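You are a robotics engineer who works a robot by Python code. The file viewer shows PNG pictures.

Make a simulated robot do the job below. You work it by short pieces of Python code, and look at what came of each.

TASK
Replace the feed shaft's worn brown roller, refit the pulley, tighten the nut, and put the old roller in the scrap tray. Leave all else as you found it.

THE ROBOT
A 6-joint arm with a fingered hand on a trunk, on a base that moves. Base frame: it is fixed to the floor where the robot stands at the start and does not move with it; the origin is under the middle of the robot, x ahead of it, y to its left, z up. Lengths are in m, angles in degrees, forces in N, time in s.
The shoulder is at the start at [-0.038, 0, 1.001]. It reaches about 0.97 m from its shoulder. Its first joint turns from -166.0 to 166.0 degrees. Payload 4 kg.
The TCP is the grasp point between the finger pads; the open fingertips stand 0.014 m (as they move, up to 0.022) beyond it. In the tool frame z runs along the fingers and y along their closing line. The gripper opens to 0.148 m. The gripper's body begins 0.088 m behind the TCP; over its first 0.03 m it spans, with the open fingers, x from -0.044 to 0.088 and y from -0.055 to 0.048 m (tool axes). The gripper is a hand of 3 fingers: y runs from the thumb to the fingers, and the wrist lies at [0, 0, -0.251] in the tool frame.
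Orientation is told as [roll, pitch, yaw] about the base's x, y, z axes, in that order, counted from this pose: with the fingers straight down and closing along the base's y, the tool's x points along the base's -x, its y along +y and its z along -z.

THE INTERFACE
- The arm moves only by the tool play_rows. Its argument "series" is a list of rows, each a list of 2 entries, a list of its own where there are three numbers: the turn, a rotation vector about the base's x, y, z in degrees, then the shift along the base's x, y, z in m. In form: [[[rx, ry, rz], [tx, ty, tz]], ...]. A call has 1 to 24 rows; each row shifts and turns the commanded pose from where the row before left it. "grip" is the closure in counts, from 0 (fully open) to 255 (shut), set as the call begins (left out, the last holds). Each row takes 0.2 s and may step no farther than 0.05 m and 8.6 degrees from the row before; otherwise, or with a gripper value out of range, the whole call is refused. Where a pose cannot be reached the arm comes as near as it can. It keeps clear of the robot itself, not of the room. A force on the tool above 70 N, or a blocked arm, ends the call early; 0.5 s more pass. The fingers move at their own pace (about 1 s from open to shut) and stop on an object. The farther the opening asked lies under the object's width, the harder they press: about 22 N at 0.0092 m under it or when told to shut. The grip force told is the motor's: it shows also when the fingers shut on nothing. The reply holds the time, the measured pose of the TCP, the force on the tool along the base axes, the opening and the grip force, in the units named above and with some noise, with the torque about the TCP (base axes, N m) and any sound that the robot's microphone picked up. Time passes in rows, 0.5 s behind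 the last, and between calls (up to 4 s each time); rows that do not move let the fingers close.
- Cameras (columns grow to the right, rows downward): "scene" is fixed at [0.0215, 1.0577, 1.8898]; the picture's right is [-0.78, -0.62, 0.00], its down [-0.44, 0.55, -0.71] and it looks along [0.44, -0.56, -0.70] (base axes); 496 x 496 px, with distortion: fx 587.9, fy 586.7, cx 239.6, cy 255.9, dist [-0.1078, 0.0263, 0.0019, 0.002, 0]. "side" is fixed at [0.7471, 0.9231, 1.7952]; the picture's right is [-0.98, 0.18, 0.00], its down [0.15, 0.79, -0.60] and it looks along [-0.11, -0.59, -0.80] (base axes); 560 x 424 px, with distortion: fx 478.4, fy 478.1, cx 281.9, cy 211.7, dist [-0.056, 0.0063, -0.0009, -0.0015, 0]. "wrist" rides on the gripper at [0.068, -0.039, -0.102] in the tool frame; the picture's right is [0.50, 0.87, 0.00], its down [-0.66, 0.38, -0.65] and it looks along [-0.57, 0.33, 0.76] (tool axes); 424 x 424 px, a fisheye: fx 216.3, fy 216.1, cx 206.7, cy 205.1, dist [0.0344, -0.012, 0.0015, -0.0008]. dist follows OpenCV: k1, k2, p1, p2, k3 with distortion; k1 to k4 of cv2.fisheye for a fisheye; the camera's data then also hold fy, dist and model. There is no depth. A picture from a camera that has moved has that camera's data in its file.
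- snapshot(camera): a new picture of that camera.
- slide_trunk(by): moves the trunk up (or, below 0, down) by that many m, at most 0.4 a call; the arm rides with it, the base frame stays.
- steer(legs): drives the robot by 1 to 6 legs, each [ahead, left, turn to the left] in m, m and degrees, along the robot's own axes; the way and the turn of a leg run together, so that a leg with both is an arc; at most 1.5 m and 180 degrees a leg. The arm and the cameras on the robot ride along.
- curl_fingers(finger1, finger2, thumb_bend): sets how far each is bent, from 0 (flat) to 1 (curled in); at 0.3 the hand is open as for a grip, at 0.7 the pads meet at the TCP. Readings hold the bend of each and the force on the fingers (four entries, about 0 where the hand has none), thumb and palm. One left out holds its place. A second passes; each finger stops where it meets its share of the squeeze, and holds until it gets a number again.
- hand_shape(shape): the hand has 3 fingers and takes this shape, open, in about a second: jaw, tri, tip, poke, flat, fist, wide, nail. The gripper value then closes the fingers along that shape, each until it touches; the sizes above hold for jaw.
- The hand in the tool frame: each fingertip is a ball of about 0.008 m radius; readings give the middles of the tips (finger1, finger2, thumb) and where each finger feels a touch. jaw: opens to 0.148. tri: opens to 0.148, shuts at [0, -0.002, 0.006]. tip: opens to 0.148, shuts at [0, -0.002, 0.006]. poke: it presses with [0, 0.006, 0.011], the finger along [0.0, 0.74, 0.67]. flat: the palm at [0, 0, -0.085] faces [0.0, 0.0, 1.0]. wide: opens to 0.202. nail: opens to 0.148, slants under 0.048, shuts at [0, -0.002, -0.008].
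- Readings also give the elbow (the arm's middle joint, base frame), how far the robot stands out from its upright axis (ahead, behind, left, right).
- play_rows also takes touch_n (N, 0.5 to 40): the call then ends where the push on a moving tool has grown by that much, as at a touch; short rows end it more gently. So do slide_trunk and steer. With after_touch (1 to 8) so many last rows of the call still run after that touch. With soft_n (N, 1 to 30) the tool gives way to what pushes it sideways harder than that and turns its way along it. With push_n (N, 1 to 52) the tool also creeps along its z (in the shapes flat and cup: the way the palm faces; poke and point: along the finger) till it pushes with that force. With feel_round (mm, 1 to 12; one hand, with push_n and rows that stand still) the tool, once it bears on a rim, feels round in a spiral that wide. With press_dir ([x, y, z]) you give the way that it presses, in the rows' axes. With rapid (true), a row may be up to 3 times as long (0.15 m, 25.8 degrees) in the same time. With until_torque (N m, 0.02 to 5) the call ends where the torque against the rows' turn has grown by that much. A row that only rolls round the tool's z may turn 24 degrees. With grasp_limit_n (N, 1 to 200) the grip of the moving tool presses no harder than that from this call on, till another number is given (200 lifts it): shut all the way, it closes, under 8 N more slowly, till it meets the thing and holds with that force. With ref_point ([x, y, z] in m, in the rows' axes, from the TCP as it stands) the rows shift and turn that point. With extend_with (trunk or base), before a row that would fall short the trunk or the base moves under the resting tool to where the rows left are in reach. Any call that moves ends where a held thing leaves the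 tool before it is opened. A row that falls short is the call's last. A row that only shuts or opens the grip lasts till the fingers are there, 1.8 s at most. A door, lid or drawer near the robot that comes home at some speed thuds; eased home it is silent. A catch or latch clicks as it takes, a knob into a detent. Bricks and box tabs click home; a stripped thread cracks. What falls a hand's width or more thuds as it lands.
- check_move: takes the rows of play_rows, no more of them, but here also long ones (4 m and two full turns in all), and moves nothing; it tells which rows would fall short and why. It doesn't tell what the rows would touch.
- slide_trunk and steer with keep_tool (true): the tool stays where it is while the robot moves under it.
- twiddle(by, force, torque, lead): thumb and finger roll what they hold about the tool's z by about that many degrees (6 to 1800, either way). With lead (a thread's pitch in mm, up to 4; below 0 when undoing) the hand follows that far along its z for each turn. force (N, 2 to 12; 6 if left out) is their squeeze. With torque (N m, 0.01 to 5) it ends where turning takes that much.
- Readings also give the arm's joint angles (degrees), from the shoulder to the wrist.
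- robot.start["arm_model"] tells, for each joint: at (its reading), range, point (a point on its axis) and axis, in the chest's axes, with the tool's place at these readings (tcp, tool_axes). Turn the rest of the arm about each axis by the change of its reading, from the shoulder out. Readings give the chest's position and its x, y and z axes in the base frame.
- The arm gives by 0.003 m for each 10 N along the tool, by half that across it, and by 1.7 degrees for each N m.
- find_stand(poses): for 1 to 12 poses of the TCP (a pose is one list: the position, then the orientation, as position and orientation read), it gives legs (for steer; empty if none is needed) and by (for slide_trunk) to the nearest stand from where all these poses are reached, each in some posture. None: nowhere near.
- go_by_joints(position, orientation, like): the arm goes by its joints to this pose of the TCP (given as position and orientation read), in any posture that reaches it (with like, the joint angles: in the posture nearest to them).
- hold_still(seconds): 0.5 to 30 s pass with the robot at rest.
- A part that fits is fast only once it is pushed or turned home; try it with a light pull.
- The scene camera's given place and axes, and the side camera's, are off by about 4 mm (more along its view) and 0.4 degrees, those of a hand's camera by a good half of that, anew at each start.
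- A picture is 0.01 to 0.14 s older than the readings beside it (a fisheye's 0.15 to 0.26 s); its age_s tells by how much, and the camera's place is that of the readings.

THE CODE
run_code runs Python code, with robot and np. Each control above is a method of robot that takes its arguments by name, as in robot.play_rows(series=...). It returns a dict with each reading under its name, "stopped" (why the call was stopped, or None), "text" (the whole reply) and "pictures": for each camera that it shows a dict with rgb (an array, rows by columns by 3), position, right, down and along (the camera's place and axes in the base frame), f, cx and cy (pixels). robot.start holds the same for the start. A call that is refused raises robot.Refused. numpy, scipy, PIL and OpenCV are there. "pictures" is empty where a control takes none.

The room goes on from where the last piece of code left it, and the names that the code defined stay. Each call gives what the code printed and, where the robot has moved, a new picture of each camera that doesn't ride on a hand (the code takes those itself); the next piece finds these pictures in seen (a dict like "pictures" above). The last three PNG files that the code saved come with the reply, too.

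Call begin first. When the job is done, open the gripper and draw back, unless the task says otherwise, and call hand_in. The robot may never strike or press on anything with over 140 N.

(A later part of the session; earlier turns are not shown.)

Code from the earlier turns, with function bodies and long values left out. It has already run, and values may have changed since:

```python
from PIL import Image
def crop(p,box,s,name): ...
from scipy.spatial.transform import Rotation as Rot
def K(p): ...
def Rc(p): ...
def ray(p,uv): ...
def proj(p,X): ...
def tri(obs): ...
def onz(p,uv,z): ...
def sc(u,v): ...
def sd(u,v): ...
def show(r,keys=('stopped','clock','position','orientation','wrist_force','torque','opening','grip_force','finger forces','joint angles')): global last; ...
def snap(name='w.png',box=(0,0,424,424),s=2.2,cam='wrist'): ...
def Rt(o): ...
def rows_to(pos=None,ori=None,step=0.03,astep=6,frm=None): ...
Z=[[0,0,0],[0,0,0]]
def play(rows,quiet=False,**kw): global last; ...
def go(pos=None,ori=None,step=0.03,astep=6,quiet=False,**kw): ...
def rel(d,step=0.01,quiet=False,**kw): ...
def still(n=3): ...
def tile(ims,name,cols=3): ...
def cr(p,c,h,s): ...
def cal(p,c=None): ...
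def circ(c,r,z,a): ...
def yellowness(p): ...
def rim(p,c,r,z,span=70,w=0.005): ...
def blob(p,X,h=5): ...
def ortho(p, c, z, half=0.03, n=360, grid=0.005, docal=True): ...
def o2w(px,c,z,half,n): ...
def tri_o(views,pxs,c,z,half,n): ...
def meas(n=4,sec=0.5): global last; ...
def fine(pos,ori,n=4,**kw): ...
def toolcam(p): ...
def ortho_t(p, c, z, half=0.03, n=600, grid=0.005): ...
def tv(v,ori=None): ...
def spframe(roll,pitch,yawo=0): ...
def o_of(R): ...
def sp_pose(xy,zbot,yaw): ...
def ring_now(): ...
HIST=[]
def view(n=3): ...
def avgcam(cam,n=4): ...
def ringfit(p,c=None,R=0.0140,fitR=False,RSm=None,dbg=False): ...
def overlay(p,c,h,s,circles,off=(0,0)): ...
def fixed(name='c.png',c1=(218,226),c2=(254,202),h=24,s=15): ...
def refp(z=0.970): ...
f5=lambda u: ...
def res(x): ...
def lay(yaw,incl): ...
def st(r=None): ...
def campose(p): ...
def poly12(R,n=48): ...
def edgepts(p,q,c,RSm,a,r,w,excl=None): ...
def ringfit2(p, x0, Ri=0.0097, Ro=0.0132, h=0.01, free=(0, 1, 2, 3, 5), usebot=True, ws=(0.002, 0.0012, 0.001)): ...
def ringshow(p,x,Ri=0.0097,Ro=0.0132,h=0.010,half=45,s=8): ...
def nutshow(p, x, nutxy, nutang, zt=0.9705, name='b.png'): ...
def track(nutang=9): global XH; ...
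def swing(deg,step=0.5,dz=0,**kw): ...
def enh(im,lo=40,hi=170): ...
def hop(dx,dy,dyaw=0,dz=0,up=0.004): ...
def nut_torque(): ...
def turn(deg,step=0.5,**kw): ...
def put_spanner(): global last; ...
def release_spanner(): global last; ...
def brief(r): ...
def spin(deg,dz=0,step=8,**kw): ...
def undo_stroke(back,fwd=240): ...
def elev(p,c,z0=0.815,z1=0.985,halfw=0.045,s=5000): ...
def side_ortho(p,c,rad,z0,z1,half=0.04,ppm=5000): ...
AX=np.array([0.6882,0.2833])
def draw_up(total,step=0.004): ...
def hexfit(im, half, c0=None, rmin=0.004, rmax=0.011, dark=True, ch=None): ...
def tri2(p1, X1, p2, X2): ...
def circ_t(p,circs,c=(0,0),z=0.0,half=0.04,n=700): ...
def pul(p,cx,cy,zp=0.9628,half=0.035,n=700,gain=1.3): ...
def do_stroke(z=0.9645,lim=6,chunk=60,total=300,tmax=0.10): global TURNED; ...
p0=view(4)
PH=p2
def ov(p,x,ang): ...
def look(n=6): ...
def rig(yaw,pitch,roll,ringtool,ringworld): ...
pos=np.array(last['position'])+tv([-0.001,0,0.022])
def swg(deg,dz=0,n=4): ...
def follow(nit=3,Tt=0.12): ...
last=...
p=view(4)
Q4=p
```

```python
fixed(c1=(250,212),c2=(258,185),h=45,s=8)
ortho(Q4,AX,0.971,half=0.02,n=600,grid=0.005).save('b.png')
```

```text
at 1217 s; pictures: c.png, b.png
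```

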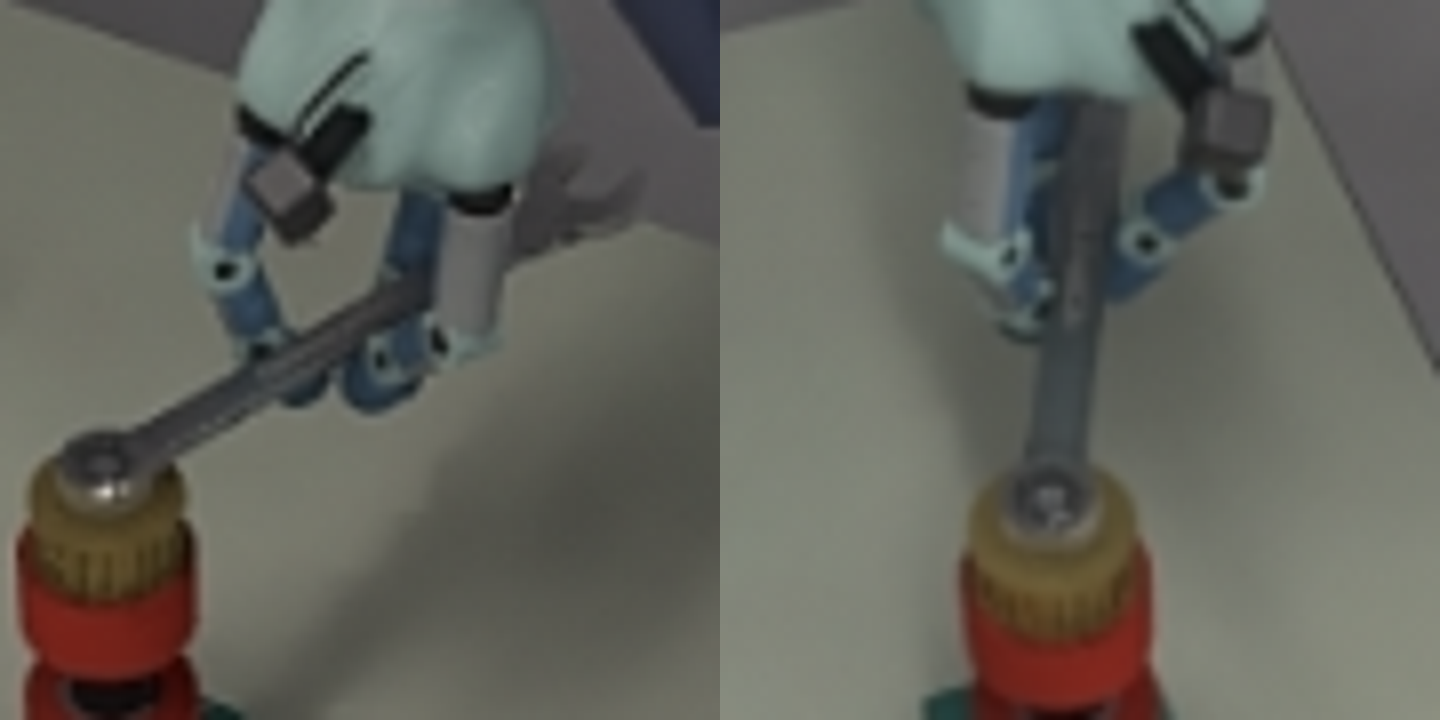

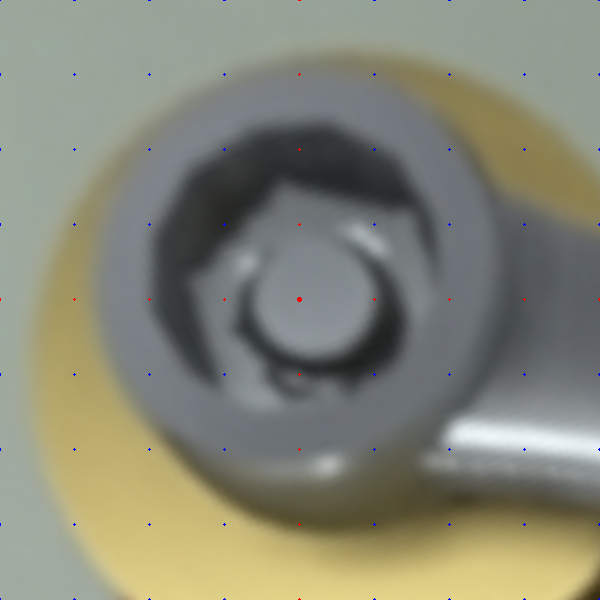

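```python
def tilt(deg,dz=0,n=4,z=0.967):
    ax=tv([0,1,0]); ax[2]=0; ax/=np.linalg.norm(ax)
    ref=(np.array([*AX,z])-np.array(last['position'])).tolist()
    F=np.array(last.get('mean force',[0,0,0])); d=np.clip(F[:2]*0.0002,-0.0006,0.0006)
    r=play([[(ax*deg/n).tolist(),[d[0]/n,d[1]/n,dz/n]]]*n+[Z]*4,ref_point=ref,quiet=True); st(); return r
for k in range(3): tilt(2,-0.0005)
p=view(4)
ortho(p,AX,0.971,half=0.02,n=600,grid=0.005).save('b.png')
fixed(c1=(250,212),c2=(258,185),h=45,s=8)
```

```text
pos [0.6607, 0.195, 0.9638] ori [-0.5, 8.8, -105.7] F [0.36, -0.17, 0.07] T [0.0, -0.01, -0.05] op 0.0032 ff [3.3, 1.6, 0.0, 0.1, 4.7, 0.0] touch [[0.0229, 0.0106, -0.0071], [-0.0322, 0.0136, -0.0184], [0.0013, -0.0053, -0.013]] stop None
{'stopped': 'stopped in row 7: the held thing left the tool; the commanded pose is now the measured one', 'clock': 1220.7, 'position': [0.6624, 0.1945, 0.9598], 'orientation': [-0.3, 10.8, -105.9], 'wrist_force': [0.2, 0.6, -0.8], 'torque': [-0.04, 0.04, -0.01], 'opening': 0.007, 'grip_force': 1.8, 'finger forces': [2.1, 0.0, 0.0, 0.0, 0.9, 0.0], 'joint angles': [8.4, -13.4, 0.0, 127.9, 15.4, 54.4, -1.4]}
pos [0.6624, 0.1945, 0.9598] ori [-0.3, 10.8, -105.9] F [1.07, -0.36, -0.81] T [-0.04, 0.04, -0.01] op 0.007 ff [2.1, 0.0, 0.0, 0.0, 0.9, 0.0] touch [[0.0204, 0.0081, -0.0066], None, [-0.0001, -0.0098, -0.0076]] stop stopped in row 7: the held thing left the tool; the commanded pose is now the measured one
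{'stopped': 'stopped in row 6: the held thing left the tool; the commanded pose is now the measured one', 'clock': 1222.4, 'position': [0.6601, 0.1946, 0.9578], 'orientation': [-0.6, 12.9, -106.1], 'wrist_force': [-0.7, 0.4, -0.4], 'torque': [0.03, 0.05, -0.01], 'opening': 0.0047, 'grip_force': 0.2, 'finger forces': [0.1, 0.0, 0.0, 0.0, 0.3, 0.0], 'joint angles': [10.0, -13.2, 0.0, 128.5, 18.4, 54.2, -4.8]}
pos [0.6601, 0.1946, 0.9578] ori [-0.6, 12.9, -106.1] F [0.7, 0.39, -0.58] T [0.03, 0.05, -0.01] op 0.0047 ff [0.1, 0.0, 0.0, 0.0, 0.3, 0.0] touch None stop stopped in row 6: the held thing left the tool; the commanded pose is now the measured one
at 1222 s; pictures: scene, side, b.png, c.png
```

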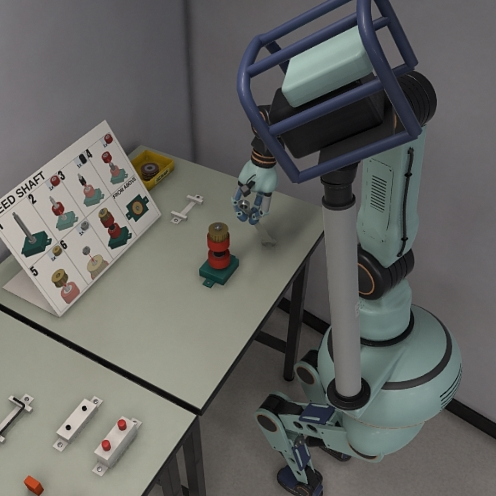

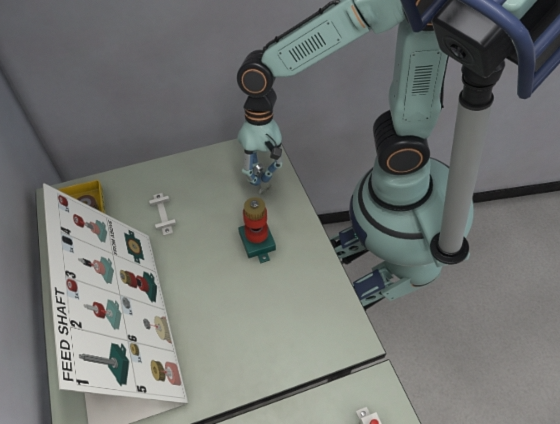

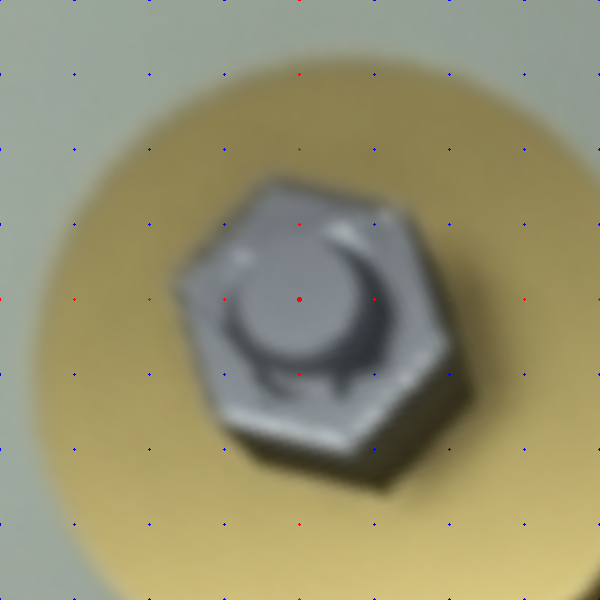

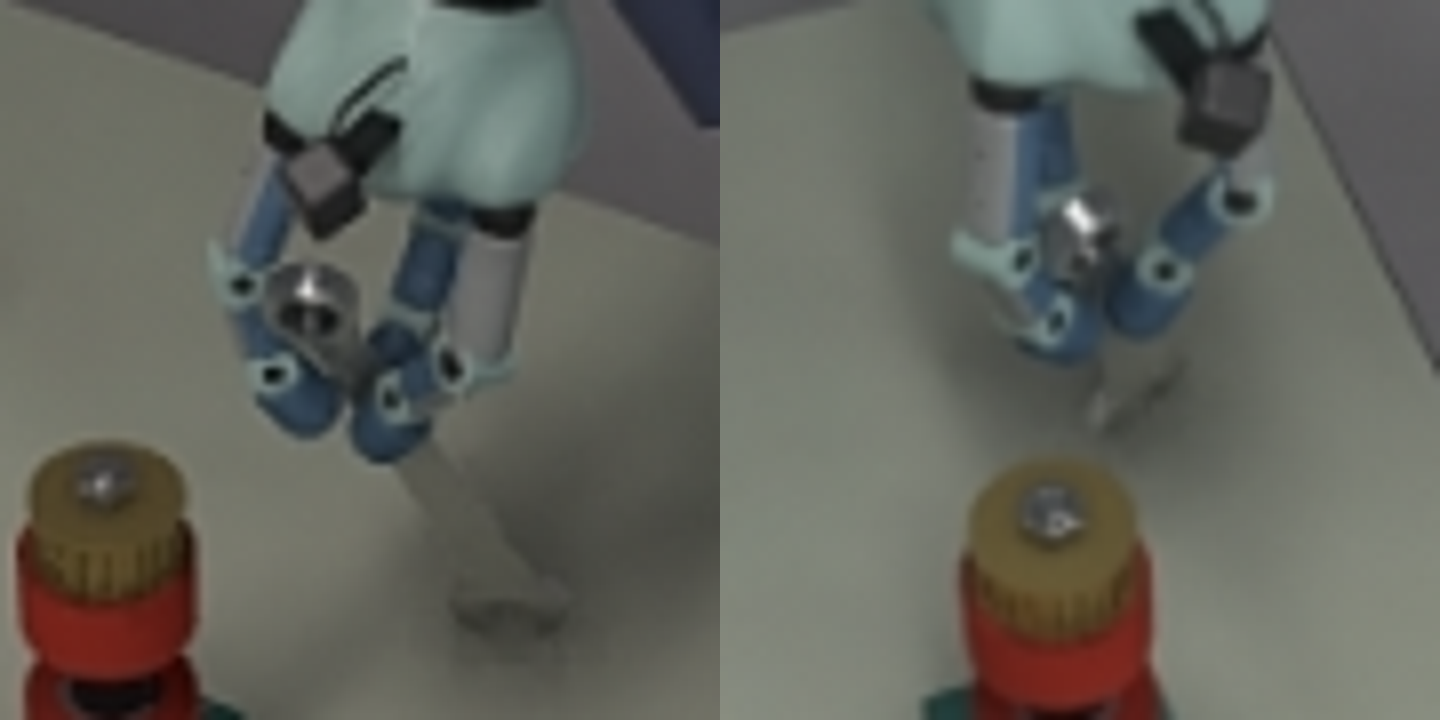

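```python
print(last['text'])
p=view(5); Q5=p
Image.fromarray(p['rgb']).resize((848,848),Image.BICUBIC).save('a.png')
SC=avgcam('scene'); SD=avgcam('side')
tile([cr(SC,(258,222),40,9),cr(SD,(262,180),30,12)],'c.png',2)
```

```text
clock: 1222.4
position: [0.6601, 0.1946, 0.9578]
orientation: [-0.6, 12.9, -106.1]
wrist_force: [-0.7, 0.4, -0.4]
mean force: [0.7, 0.39, -0.58]
torque: [0.03, 0.05, -0.01]
opening: 0.0047
grip_force: 0.2
shape: fingers
bend: [0.67, 0.66, 0.7]
finger forces: [0.1, 0.0, 0.0, 0.0, 0.3, 0.0]
fingertips: [[0.012, 0.0077, 0.0045], [-0.0137, 0.0093, 0.0047], [-0.0003, -0.0095, 0.0057]]
joint angles: [10.0, -13.2, 0.0, 128.5, 18.4, 54.2, -4.8]
elbow: [0.3501, 0.1985, 1.376]
joints allow a turn about the tool's z of: [170.0, -160.0]
trunk travel left (down, up): [-0.15, 0.167]
robot x, y, heading: [0.3657, 0.1922, -0.0]
stands out: [0.342, 0.316, 0.373, 0.26]
chest position: [0.2976, 0.1894, 1.006]
chest axes: [[0.9806, -0.0009, -0.196], [0.001, 1.0, 0.0], [0.196, -0.0002, 0.9806]]
stopped in row 6: the held thing left the tool; the commanded pose is now the measured one
at 1222 s; pictures: a.png, c.png
```

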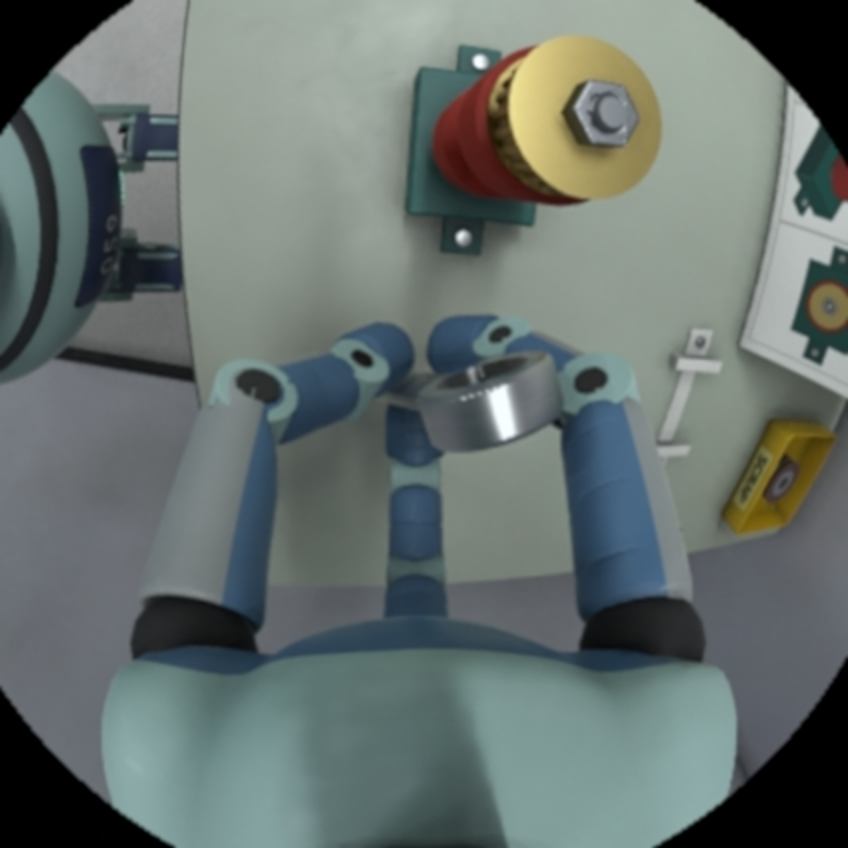

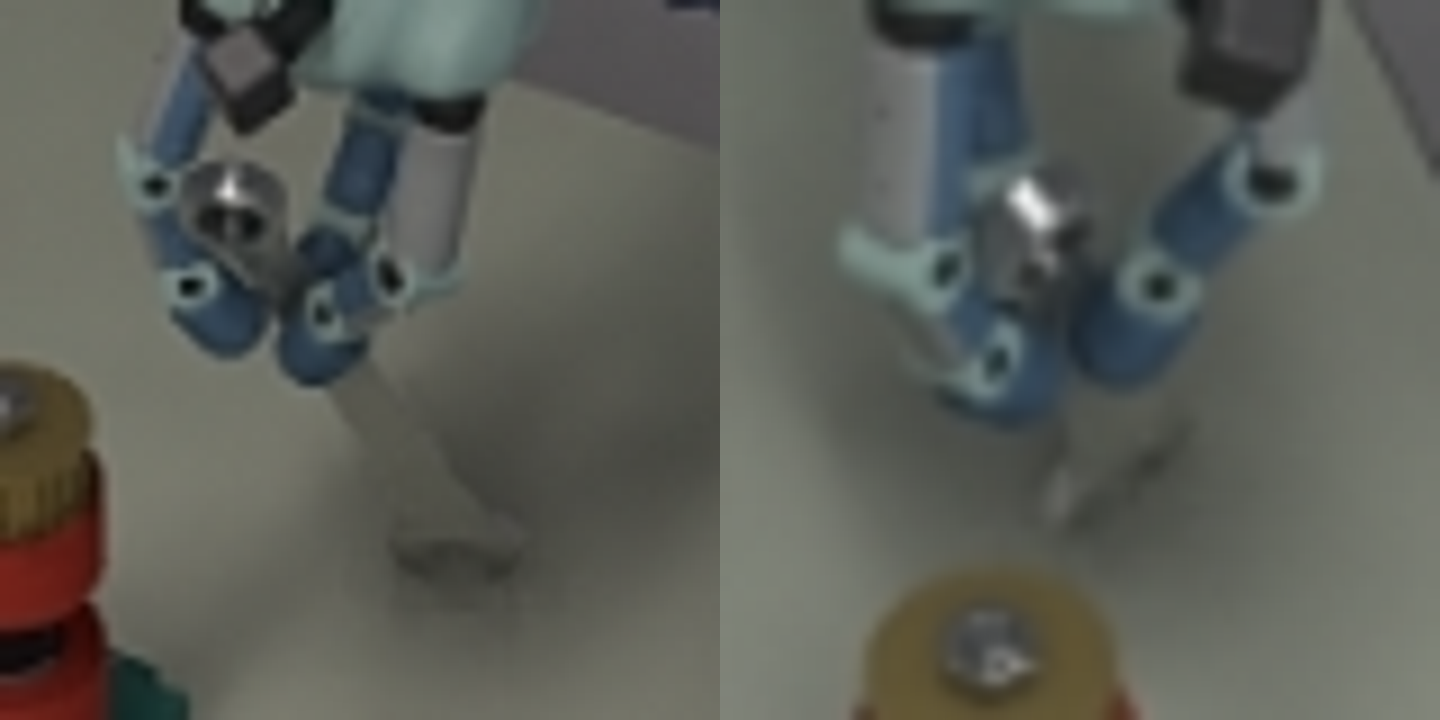

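```python
def enh(im,lo=None,hi=None):
    a=np.asarray(im).astype(float); lo=np.percentile(a,1) if lo is None else lo; hi=np.percentile(a,97) if hi is None else hi
    return Image.fromarray(np.clip((a-lo)/(hi-lo)*255,0,255).astype(np.uint8))
def avg(cam,n=12):
    ps=[robot.snapshot(camera=cam)['pictures'][cam] for i in range(n)]
    q=dict(ps[0]); q['rgb']=np.clip(np.mean([x['rgb'].astype(float) for x in ps],0)+.5,0,255).astype(np.uint8); return q
SC=avg('scene'); SD=avg('side')
tile([enh(cr(SC,(258,224),30,12),60,140),enh(cr(SD,(262,180),20,18),60,140)],'c.png',2)
enh(cr(Q5,(225,195),60,7),30,220).save('a.png')
```

```text
at 1222 s; pictures: c.png, a.png
```

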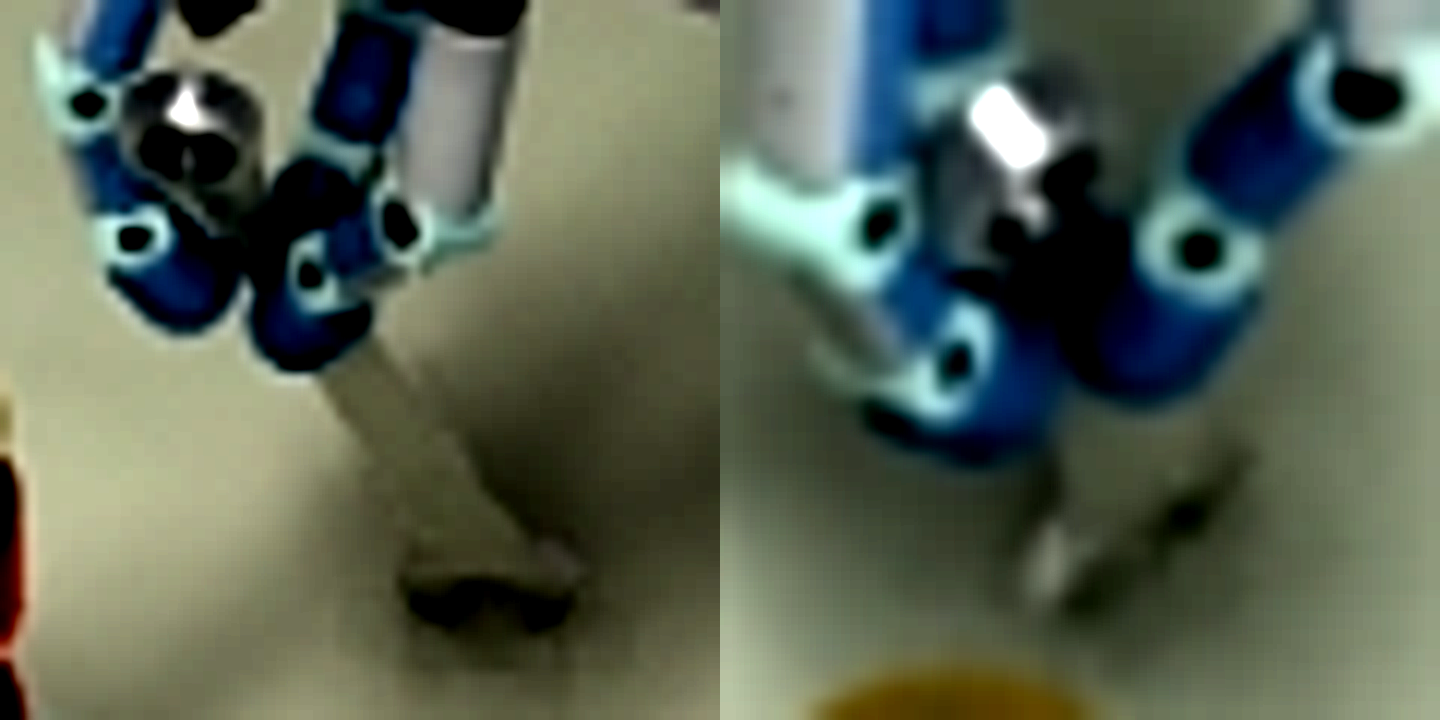

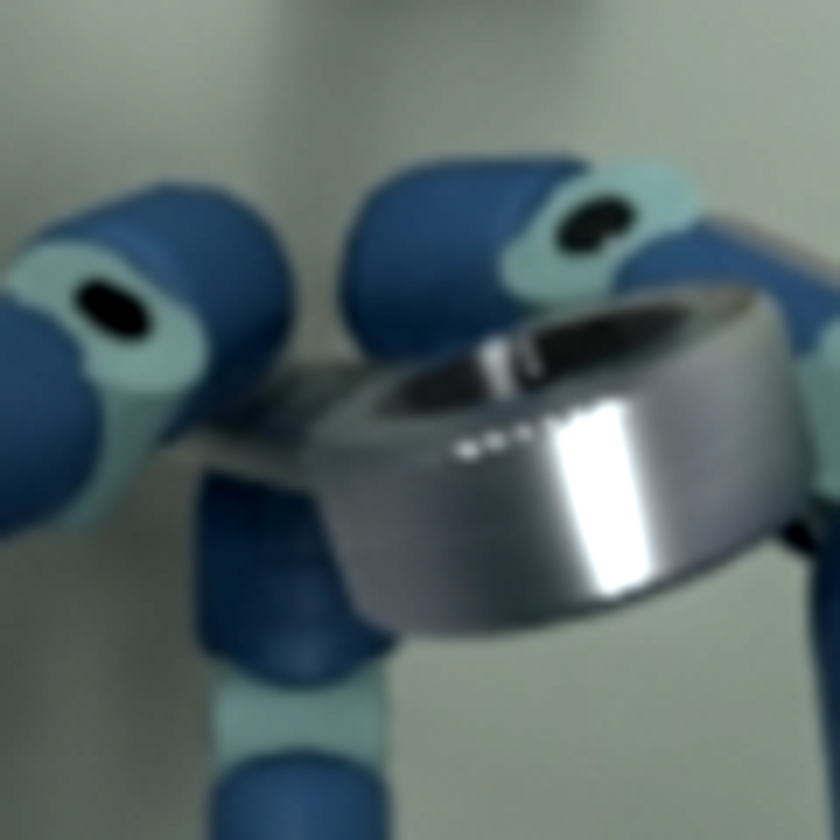

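```python
def sc_(u,v): return np.array([258-30+u/12-.5,224-30+v/12-.5])
def sd_(u,v): return np.array([262-20+(u-720)/18-.5,180-20+v/18-.5])
def wr_(u,v): return np.array([225-60+u/7-.5,195-60+v/7-.5])
# offsets of the fixed cameras from the stud top
stud=np.array([*AX,0.9725])
osc=np.array([250-45+102/8-.5,212-45+483/8-.5])-proj(SC,stud); osd=np.array([258-45+(1053-720)/8-.5,185-45+513/8-.5])-proj(SD,stud); print(osc,osd)
W=cal(Q5); T=np.array(last['position']); R=Rt(last['orientation'])
ring,e=tri([(SC,sc_(192,135)-osc),(SD,sd_(1018,170)-osd),(W,wr_(560,450))]); print('ring',ring,e,'tool',R.T@(ring-T))
jaw,e=tri([(SC,sc_(490,580)-osc),(SD,sd_(1145,520)-osd)]); print('jaw',jaw,e,'tool',R.T@(jaw-T))
a,e=tri([(SC,sc_(405,575)-osc),(SD,sd_(1040,590)-osd)]); print(a,e)
b,e=tri([(SC,sc_(580,565)-osc),(SD,sd_(1245,455)-osd)]); print(b,e)
print('width dir',(a-b)/np.linalg.norm(a-b),np.linalg.norm(a-b),'tool',R.T@(a-b)/np.linalg.norm(a-b))
d=ring-jaw; print(np.linalg.norm(d),d/np.linalg.norm(d),'tool',R.T@d/np.linalg.norm(d))
for uv in ((440,625),(545,622)): print(onz(SC,sc_(*uv)-osc,0.821))
print(R)
```

```text
[-4.9231 -1.2256] [-0.0018  0.5514]
ring [0.6662 0.2142 1.0047] [[-0.5, 0.4], [0.5, 0.1], [1.0, 5.0]] tool [ 0.0305 -0.     -0.0412]
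jaw [0.6431 0.1349 0.8399] [[-0.2, 0.3], [-0.0, -0.3]] tool [-0.0869  0.0013  0.101 ]
[0.6598 0.1431 0.8377] [[-0.2, 0.3], [-0.0, -0.3]]
[0.6271 0.1264 0.8447] [[-0.7, 1.1], [-0.1, -1.3]]
width dir [ 0.8743  0.4477 -0.1876] 0.037415776311018924 tool [0.6137 0.7193 0.3255]
0.18433591560527535 [0.1253 0.4304 0.8939] tool [ 0.6365 -0.007  -0.7712]
[0.6547 0.1355 0.821 ]
[0.6372 0.1204 0.821 ]
[[ 0.2703  0.9614  0.0518]
 [ 0.9365 -0.2751  0.2174]
 [ 0.2233 -0.0102 -0.9747]]
at 1222 s; pictures: none, as the robot has not moved
```

```python
last=robot.curl_fingers(finger1=0.675,finger2=0.68); still(2); st(); print(last['bend'],last['fingertips'])
J=np.array([0.646,0.128,0.821])
def pivot(rv,n,shift=(0,0,0),**kw):
    ref=(J-np.array(last['position'])).tolist()
    r=play([[(np.array(rv)/n).tolist(),(np.array(shift)/n).tolist()]]*n+[Z]*3,ref_point=ref,quiet=True,**kw); st(); return r
ok=True
if max(last['finger forces'])<8:
    for k in range(2):
        r=pivot([0,0,-10],8)
        if r['stopped']: break
p=view(4); Q6=p
Image.fromarray(p['rgb']).resize((848,848),Image.BICUBIC).save('a.png')
SC=avg('scene',6); SD=avg('side',6)
tile([cr(SC,(252,218),40,9),cr(SD,(255,178),30,12)],'c.png',2)
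```

```text
pos [0.6602, 0.1945, 0.9578] ori [-0.5, 12.8, -106.0] F [0.74, -0.67, 0.16] T [-0.04, -0.05, 0.07] op 0.0044 ff [1.7, 6.3, 0.0, 0.0, 6.3, 0.0] touch [[0.0073, 0.0043, 0.0026], [-0.0086, 0.002, 0.0107], [-0.0017, -0.0032, 0.0045]] stop None
[0.67, 0.67, 0.7] [[0.0122, 0.0073, 0.0062], [-0.0102, 0.0079, 0.0068], [-0.0002, -0.0077, 0.006]]
pos [0.6721, 0.192, 0.9564] ori [-0.8, 12.7, -115.9] F [-0.08, -0.17, 0.3] T [0.04, -0.01, 0.02] op 0.0066 ff [0.3, 4.1, 0.0, 0.0, 4.3, 0.1] touch [None, [-0.0068, 0.0029, 0.0081], [-0.0008, -0.001, 0.0039]] stop None
pos [0.6835, 0.1853, 0.9578] ori [-0.4, 12.9, -126.0] F [0.23, 0.11, -0.02] T [0.02, 0.04, 0.02] op 0.0016 ff [2.1, 2.7, 0.0, 0.0, 4.0, 0.0] touch [[0.0305, 0.0082, -0.0267], [-0.0131, -0.0038, 0.0099], [-0.0021, -0.006, 0.0072]] stop None
at 1229 s; pictures: scene, side, a.png, c.png
```

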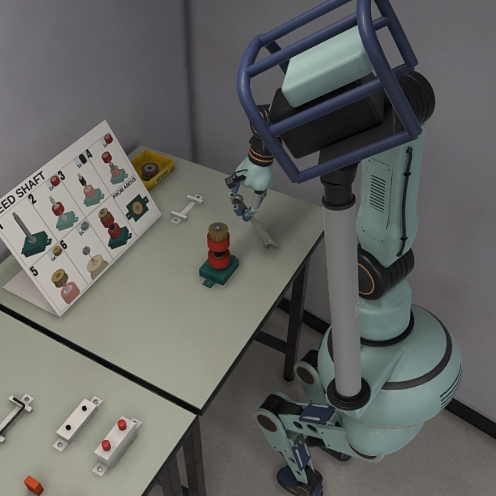

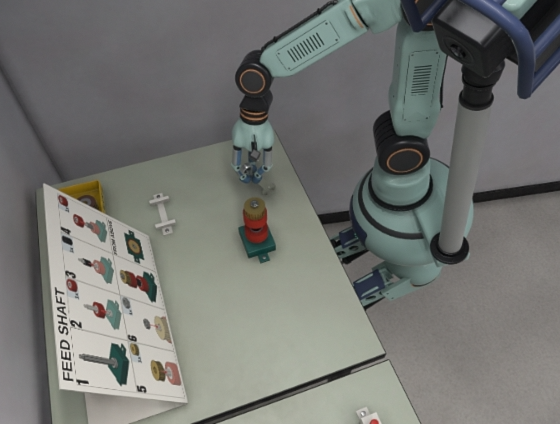

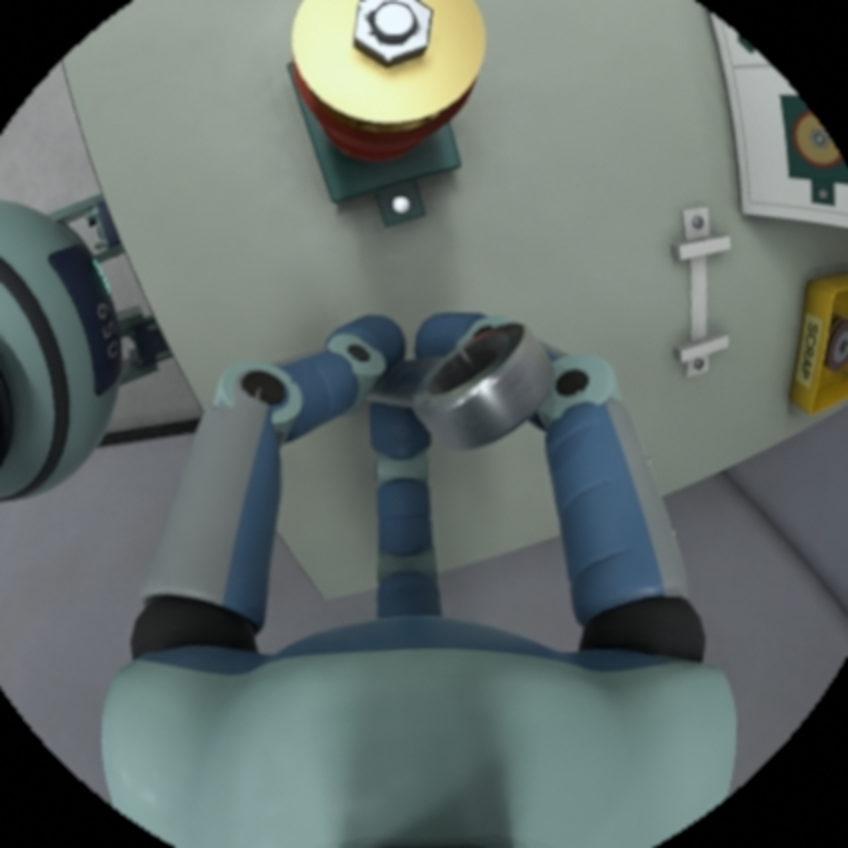

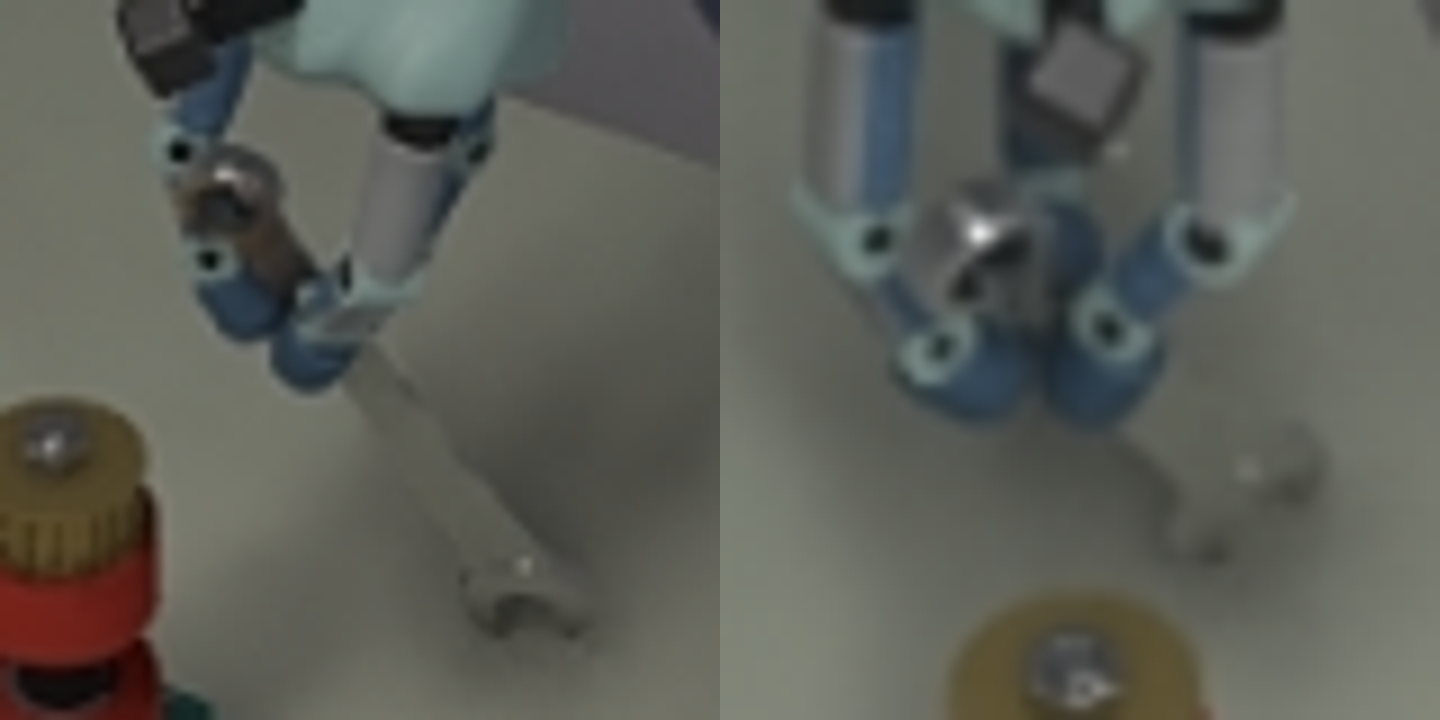

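```python
def arc_to(el,az,ori,L,n,**kw):
    T=np.array(last['position']); d0=T-J; L0=np.linalg.norm(d0); d0/=L0
    d1=np.array([np.cos(np.radians(el))*np.cos(np.radians(az)),np.cos(np.radians(el))*np.sin(np.radians(az)),np.sin(np.radians(el))])
    rv=Rot.from_matrix(Rt(ori)@Rt(last['orientation']).T).as_rotvec(degrees=True)
    rows=[];prev=T
    for i in range(1,n+1):
        s=i/n; d=d0*(1-s)+d1*s; P=J+d/np.linalg.norm(d)*(L0*(1-s)+L*s); rows.append([(rv/n).tolist(),(P-prev).tolist()]); prev=P
    r=play(rows+[Z]*3,quiet=True,**kw); st(); return r
print(np.linalg.norm(np.array(last['position'])-J))
r=arc_to(72,70,[0,9,-108],0.152,10)
if not r['stopped']: r=arc_to(86,90,[0,2,-92],0.152,12)
print(last['bend'],last['fingertips'])
p=view(4); Q6=p
Image.fromarray(p['rgb']).resize((848,848),Image.BICUBIC).save('a.png')
SC=avg('scene',6); SD=avg('side',6)
tile([cr(SC,(262,214),40,9),cr(SD,(265,170),30,12)],'c.png',2)
```

```text
0.15298294022537287
pos [0.6611, 0.1714, 0.9644] ori [-0.4, 9.0, -108.3] F [-0.29, 0.2, -0.09] T [0.01, -0.06, -0.01] op 0.0 ff [0.1, 2.8, 0.1, 0.0, 3.1, 0.0] touch [None, [-0.0137, 0.0038, 0.0114], [-0.0032, 0.0021, 0.002]] stop None
{'stopped': 'stopped in row 5: the held thing left the tool; the commanded pose is now the measured one', 'clock': 1233.7, 'position': [0.6564, 0.1645, 0.9669], 'orientation': [0.2, 6.8, -103.5], 'wrist_force': [0.7, -0.2, -0.5], 'torque': [0.03, 0.02, 0.02], 'opening': 0.0048, 'grip_force': 0.0, 'finger forces': [0.0, 0.0, 0.0, 0.0, 0.0, 0.0], 'joint angles': [11.1, -14.1, 0.0, 126.7, 10.9, 56.3, -3.5]}
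pos [0.6564, 0.1645, 0.9669] ori [0.2, 6.8, -103.5] F [0.7, -0.2, -0.5] T [0.03, 0.02, 0.02] op 0.0048 ff [0.0, 0.0, 0.0, 0.0, 0.0, 0.0] touch None stop stopped in row 5: the held thing left the tool; the commanded pose is now the measured one
[0.67, 0.67, 0.7] [[0.012, 0.0075, 0.0062], [-0.0141, 0.0015, 0.0058], [0.0002, -0.0089, 0.0066]]
at 1234 s; pictures: scene, side, a.png, c.png
```

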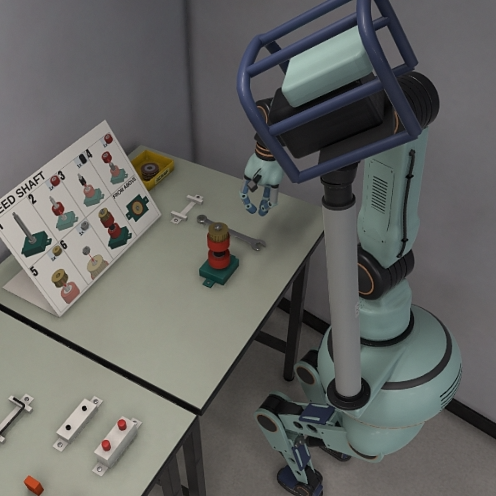

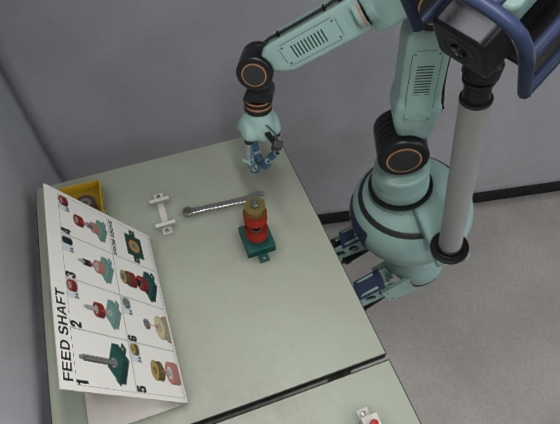

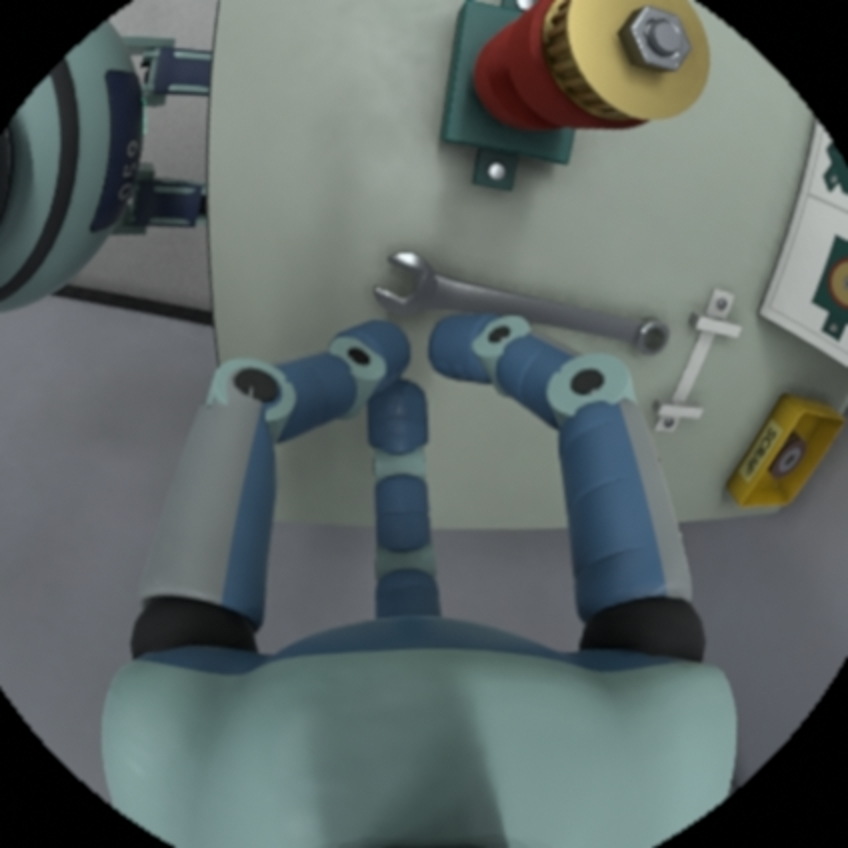

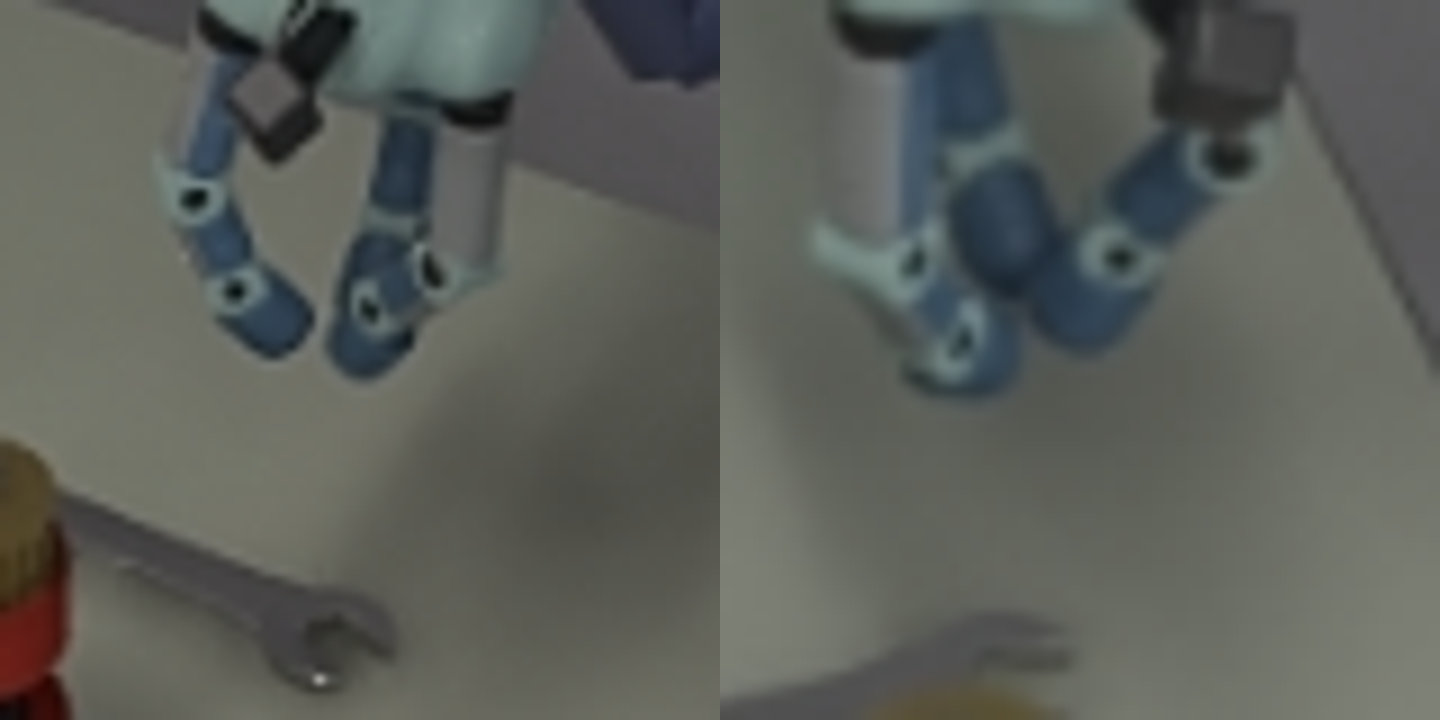

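```python
print(last['text'])
r=rel([0,0,0.02],step=0.01,quiet=True)
last=robot.curl_fingers(finger1=0.45,finger2=0.45,thumb_bend=0.45)
r=go([0.76,0.12,0.98],[0,0,-150],step=0.015,astep=5,quiet=True)
r=go([0.75,0.15,0.90],[0,0,-170],step=0.015,astep=5,quiet=True); still(2); st()
p=view(6); Q7=p
Image.fromarray(p['rgb']).resize((848,848),Image.BICUBIC).save('a.png')
ortho(p,[0.76,0.16],0.828,0.125,1000,0.01).save('b.png')
```

```text
clock: 1233.7
position: [0.6564, 0.1645, 0.9669]
orientation: [0.2, 6.8, -103.5]
wrist_force: [0.7, -0.2, -0.5]
torque: [0.03, 0.02, 0.02]
opening: 0.0048
grip_force: 0.0
shape: fingers
bend: [0.67, 0.67, 0.7]
finger forces: [0.0, 0.0, 0.0, 0.0, 0.0, 0.0]
fingertips: [[0.012, 0.0075, 0.0062], [-0.0141, 0.0015, 0.0058], [0.0002, -0.0089, 0.0066]]
joint angles: [11.1, -14.1, 0.0, 126.7, 10.9, 56.3, -3.5]
elbow: [0.3455, 0.1986, 1.3777]
joints allow a turn about the tool's z of: [170.0, -170.0]
trunk travel left (down, up): [-0.15, 0.167]
robot x, y, heading: [0.3657, 0.1922, -0.0]
stands out: [0.34, 0.316, 0.373, 0.26]
chest position: [0.2976, 0.1894, 1.006]
chest axes: [[0.9806, -0.0009, -0.196], [0.001, 1.0, 0.0], [0.196, -0.0002, 0.9806]]
stopped in row 5: the held thing left the tool; the commanded pose is now the measured one
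pos [0.7503, 0.1499, 0.8991] ori [0.0, -0.1, -169.7] F [-0.03, -0.39, -0.02] T [-0.01, -0.02, 0.0] op 0.0783 ff [0.1, 0.0, 0.0, 0.1, 0.0, 0.1] touch None stop None
at 1240 s; pictures: scene, side, a.png, b.png
```

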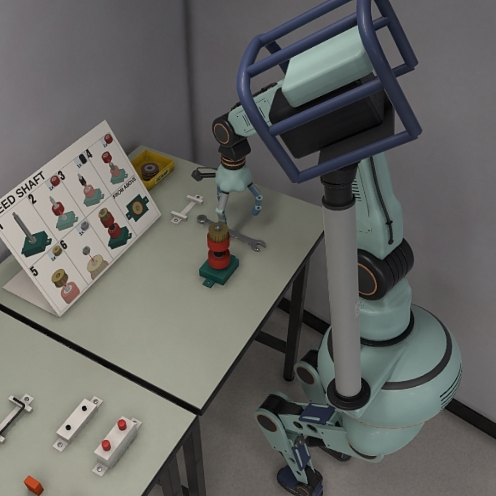

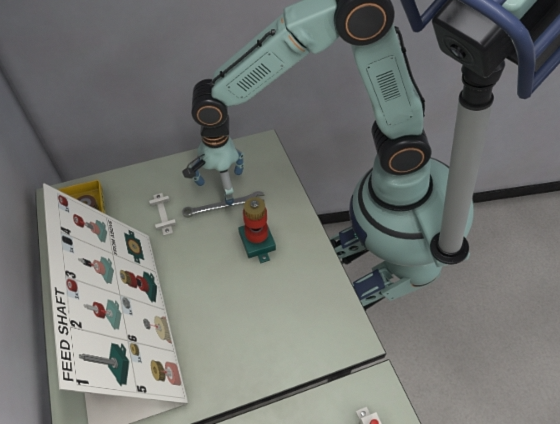

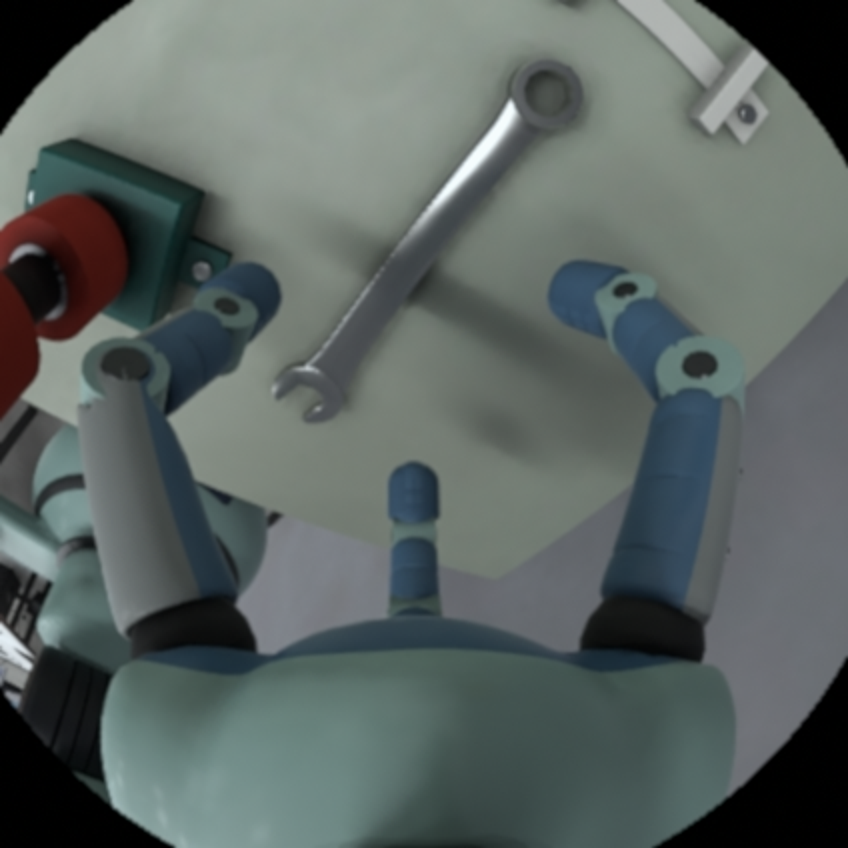

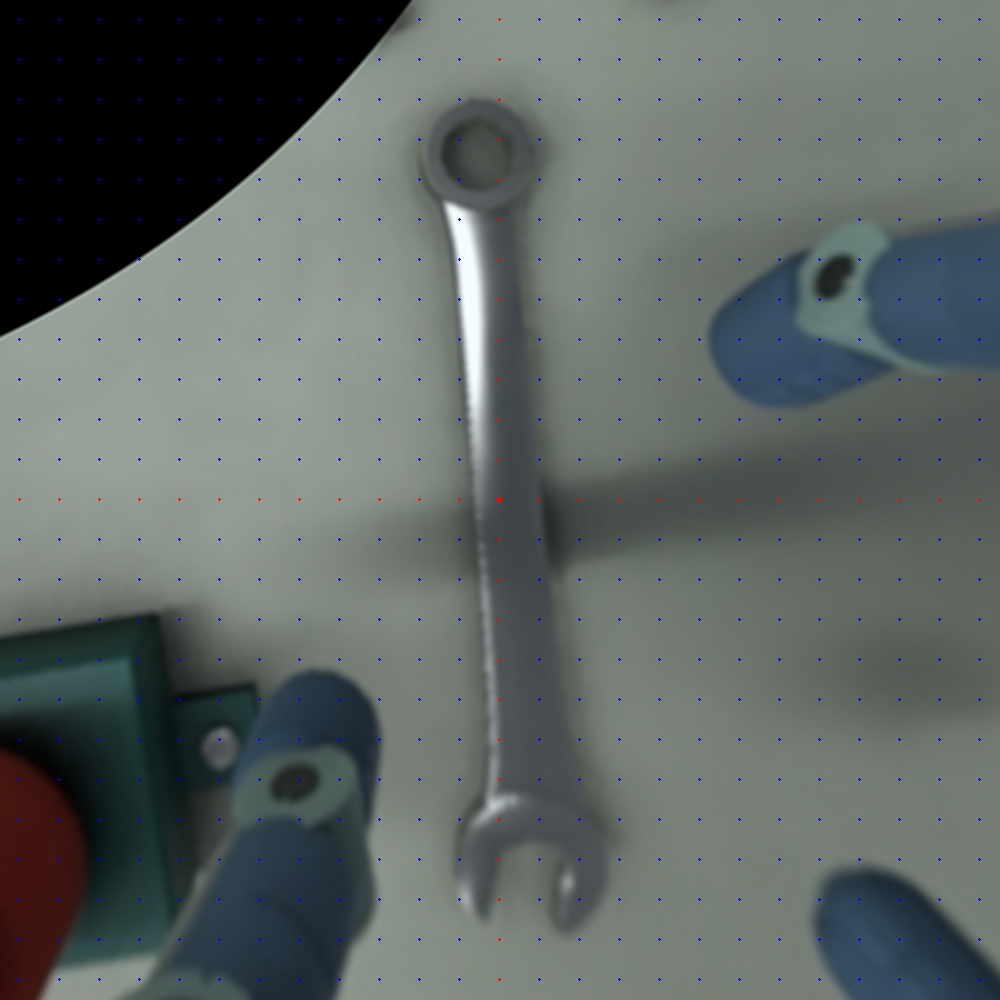

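```python
for i,q in list(enumerate(HIST))[:45]: print(i,q['tcp'],q['ori'])
idx=[i for i,q in enumerate(HIST[:45]) if q['tcp'][2]<0.87]
print(idx)
tile([ortho_t(HIST[i],(0.02,0),0.004,half=0.1,n=380,grid=0) for i in idx[:16]],'a.png',4)
```

```text
0 [0.708  0.1917 0.9726] [ -6.9  -5.  -80.7]
1 [0.7077 0.1903 0.998 ] [ -6.9  -5.  -80.7]
2 [0.9151 0.1569 0.8558] [ -8.3  -8.3 -81.7]
3 [0.9147 0.1582 0.8577] [ -0.4  -0.3 -82.1]
4 [0.9143 0.1583 0.8408] [ -0.7   0.1 -82.6]
5 [0.9117 0.1575 0.8407] [  0.    0.  -82.6]
6 [0.9116 0.1575 0.8408] [  0.    0.  -82.6]
7 [0.9117 0.1575 0.841 ] [  0.   -0.1 -82.6]
8 [0.9117 0.1575 0.8404] [  0.    0.  -82.6]
9 [0.8404 0.1209 0.9508] [  0.2   0.  -82.1]
10 [0.6989 0.1942 0.9889] [  1.7   0.1 -77.6]
11 [0.6992 0.1936 0.9749] [  1.7   0.5 -77.6]
12 [0.7001 0.1949 0.9815] [  1.3  -3.8 -77.4]
13 [0.7001 0.1949 0.9814] [  1.3  -3.7 -77.4]
14 [0.6987 0.1927 0.9791] [  1.5  -5.9 -77.4]
15 [0.7918 0.1397 0.8876] [-38.1 -23.4 -52.4]
16 [0.7891 0.1397 0.8496] [-38.  -23.5 -52.3]
17 [0.7892 0.1395 0.8494] [-38.  -23.4 -52.4]
18 [0.7893 0.1383 0.8489] [-27.3 -18.9 -58.2]
19 [0.7891 0.1347 0.8465] [-18.  -13.1 -62.2]
20 [0.7891 0.1331 0.8434] [ -8.6  -6.8 -65.7]
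21 [0.7888 0.1317 0.8395] [ -0.2  -0.2 -68.2]
22 [0.7895 0.1314 0.8476] [ -0.2  -0.2 -68.2]
23 [0.7763 0.135  0.8357] [  0.2   0.  -71.4]
24 [0.7747 0.1347 0.8355] [  0.2  -0.1 -71.4]
25 [0.7749 0.1353 0.8741] [  0.2   0.  -71.4]
26 [0.7749 0.1353 0.8741] [  0.2   0.  -71.4]
27 [0.7749 0.1353 0.8741] [  0.2   0.  -71.4]
28 [0.7749 0.1353 0.8741] [  0.2   0.  -71.4]
29 [0.7828 0.1348 0.8458] [  0.   -0.1 -72.9]
30 [0.7823 0.1343 0.8226] [  0.   -0.1 -72.9]
31 [0.7728 0.1331 0.8192] [  0.1  -0.1 -70.1]
32 [0.7724 0.132  0.8208] [  0.1  -0.1 -70.2]
33 [0.7721 0.1316 0.8206] [  0.1  -0.2 -70.1]
34 [0.7719 0.132  0.8271] [  0.1  -0.2 -70.1]
35 [0.7735 0.133  0.8359] [  0.1  -0.1 -70.1]
36 [0.7723 0.1328 0.8589] [  0.1  -0.1 -70.1]
37 [0.9175 0.1576 0.869 ] [  0.    0.1 -83.8]
38 [0.9168 0.1574 0.8348] [ -0.1   0.  -83.8]
39 [0.9167 0.1564 0.8674] [ -0.1   0.  -83.8]
40 [0.6885 0.2834 1.0046] [ -0.2   0.1 -51.1]
41 [0.6887 0.2828 0.9779] [ -0.2   0.1 -51.1]
42 [0.6886 0.2829 0.978 ] [ -0.2   0.1 -51.1]
43 [0.6875 0.2822 0.9822] [  0.1   0.  -27.4]
44 [0.6873 0.2831 1.0062] [  0.2  -0.1 -27.3]
[2, 3, 4, 5, 6, 7, 8, 16, 17, 18, 19, 20, 21, 22, 23, 24, 29, 30, 31, 32, 33, 34, 35, 36, 37, 38, 39]
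at 1240 s; pictures: a.png
```

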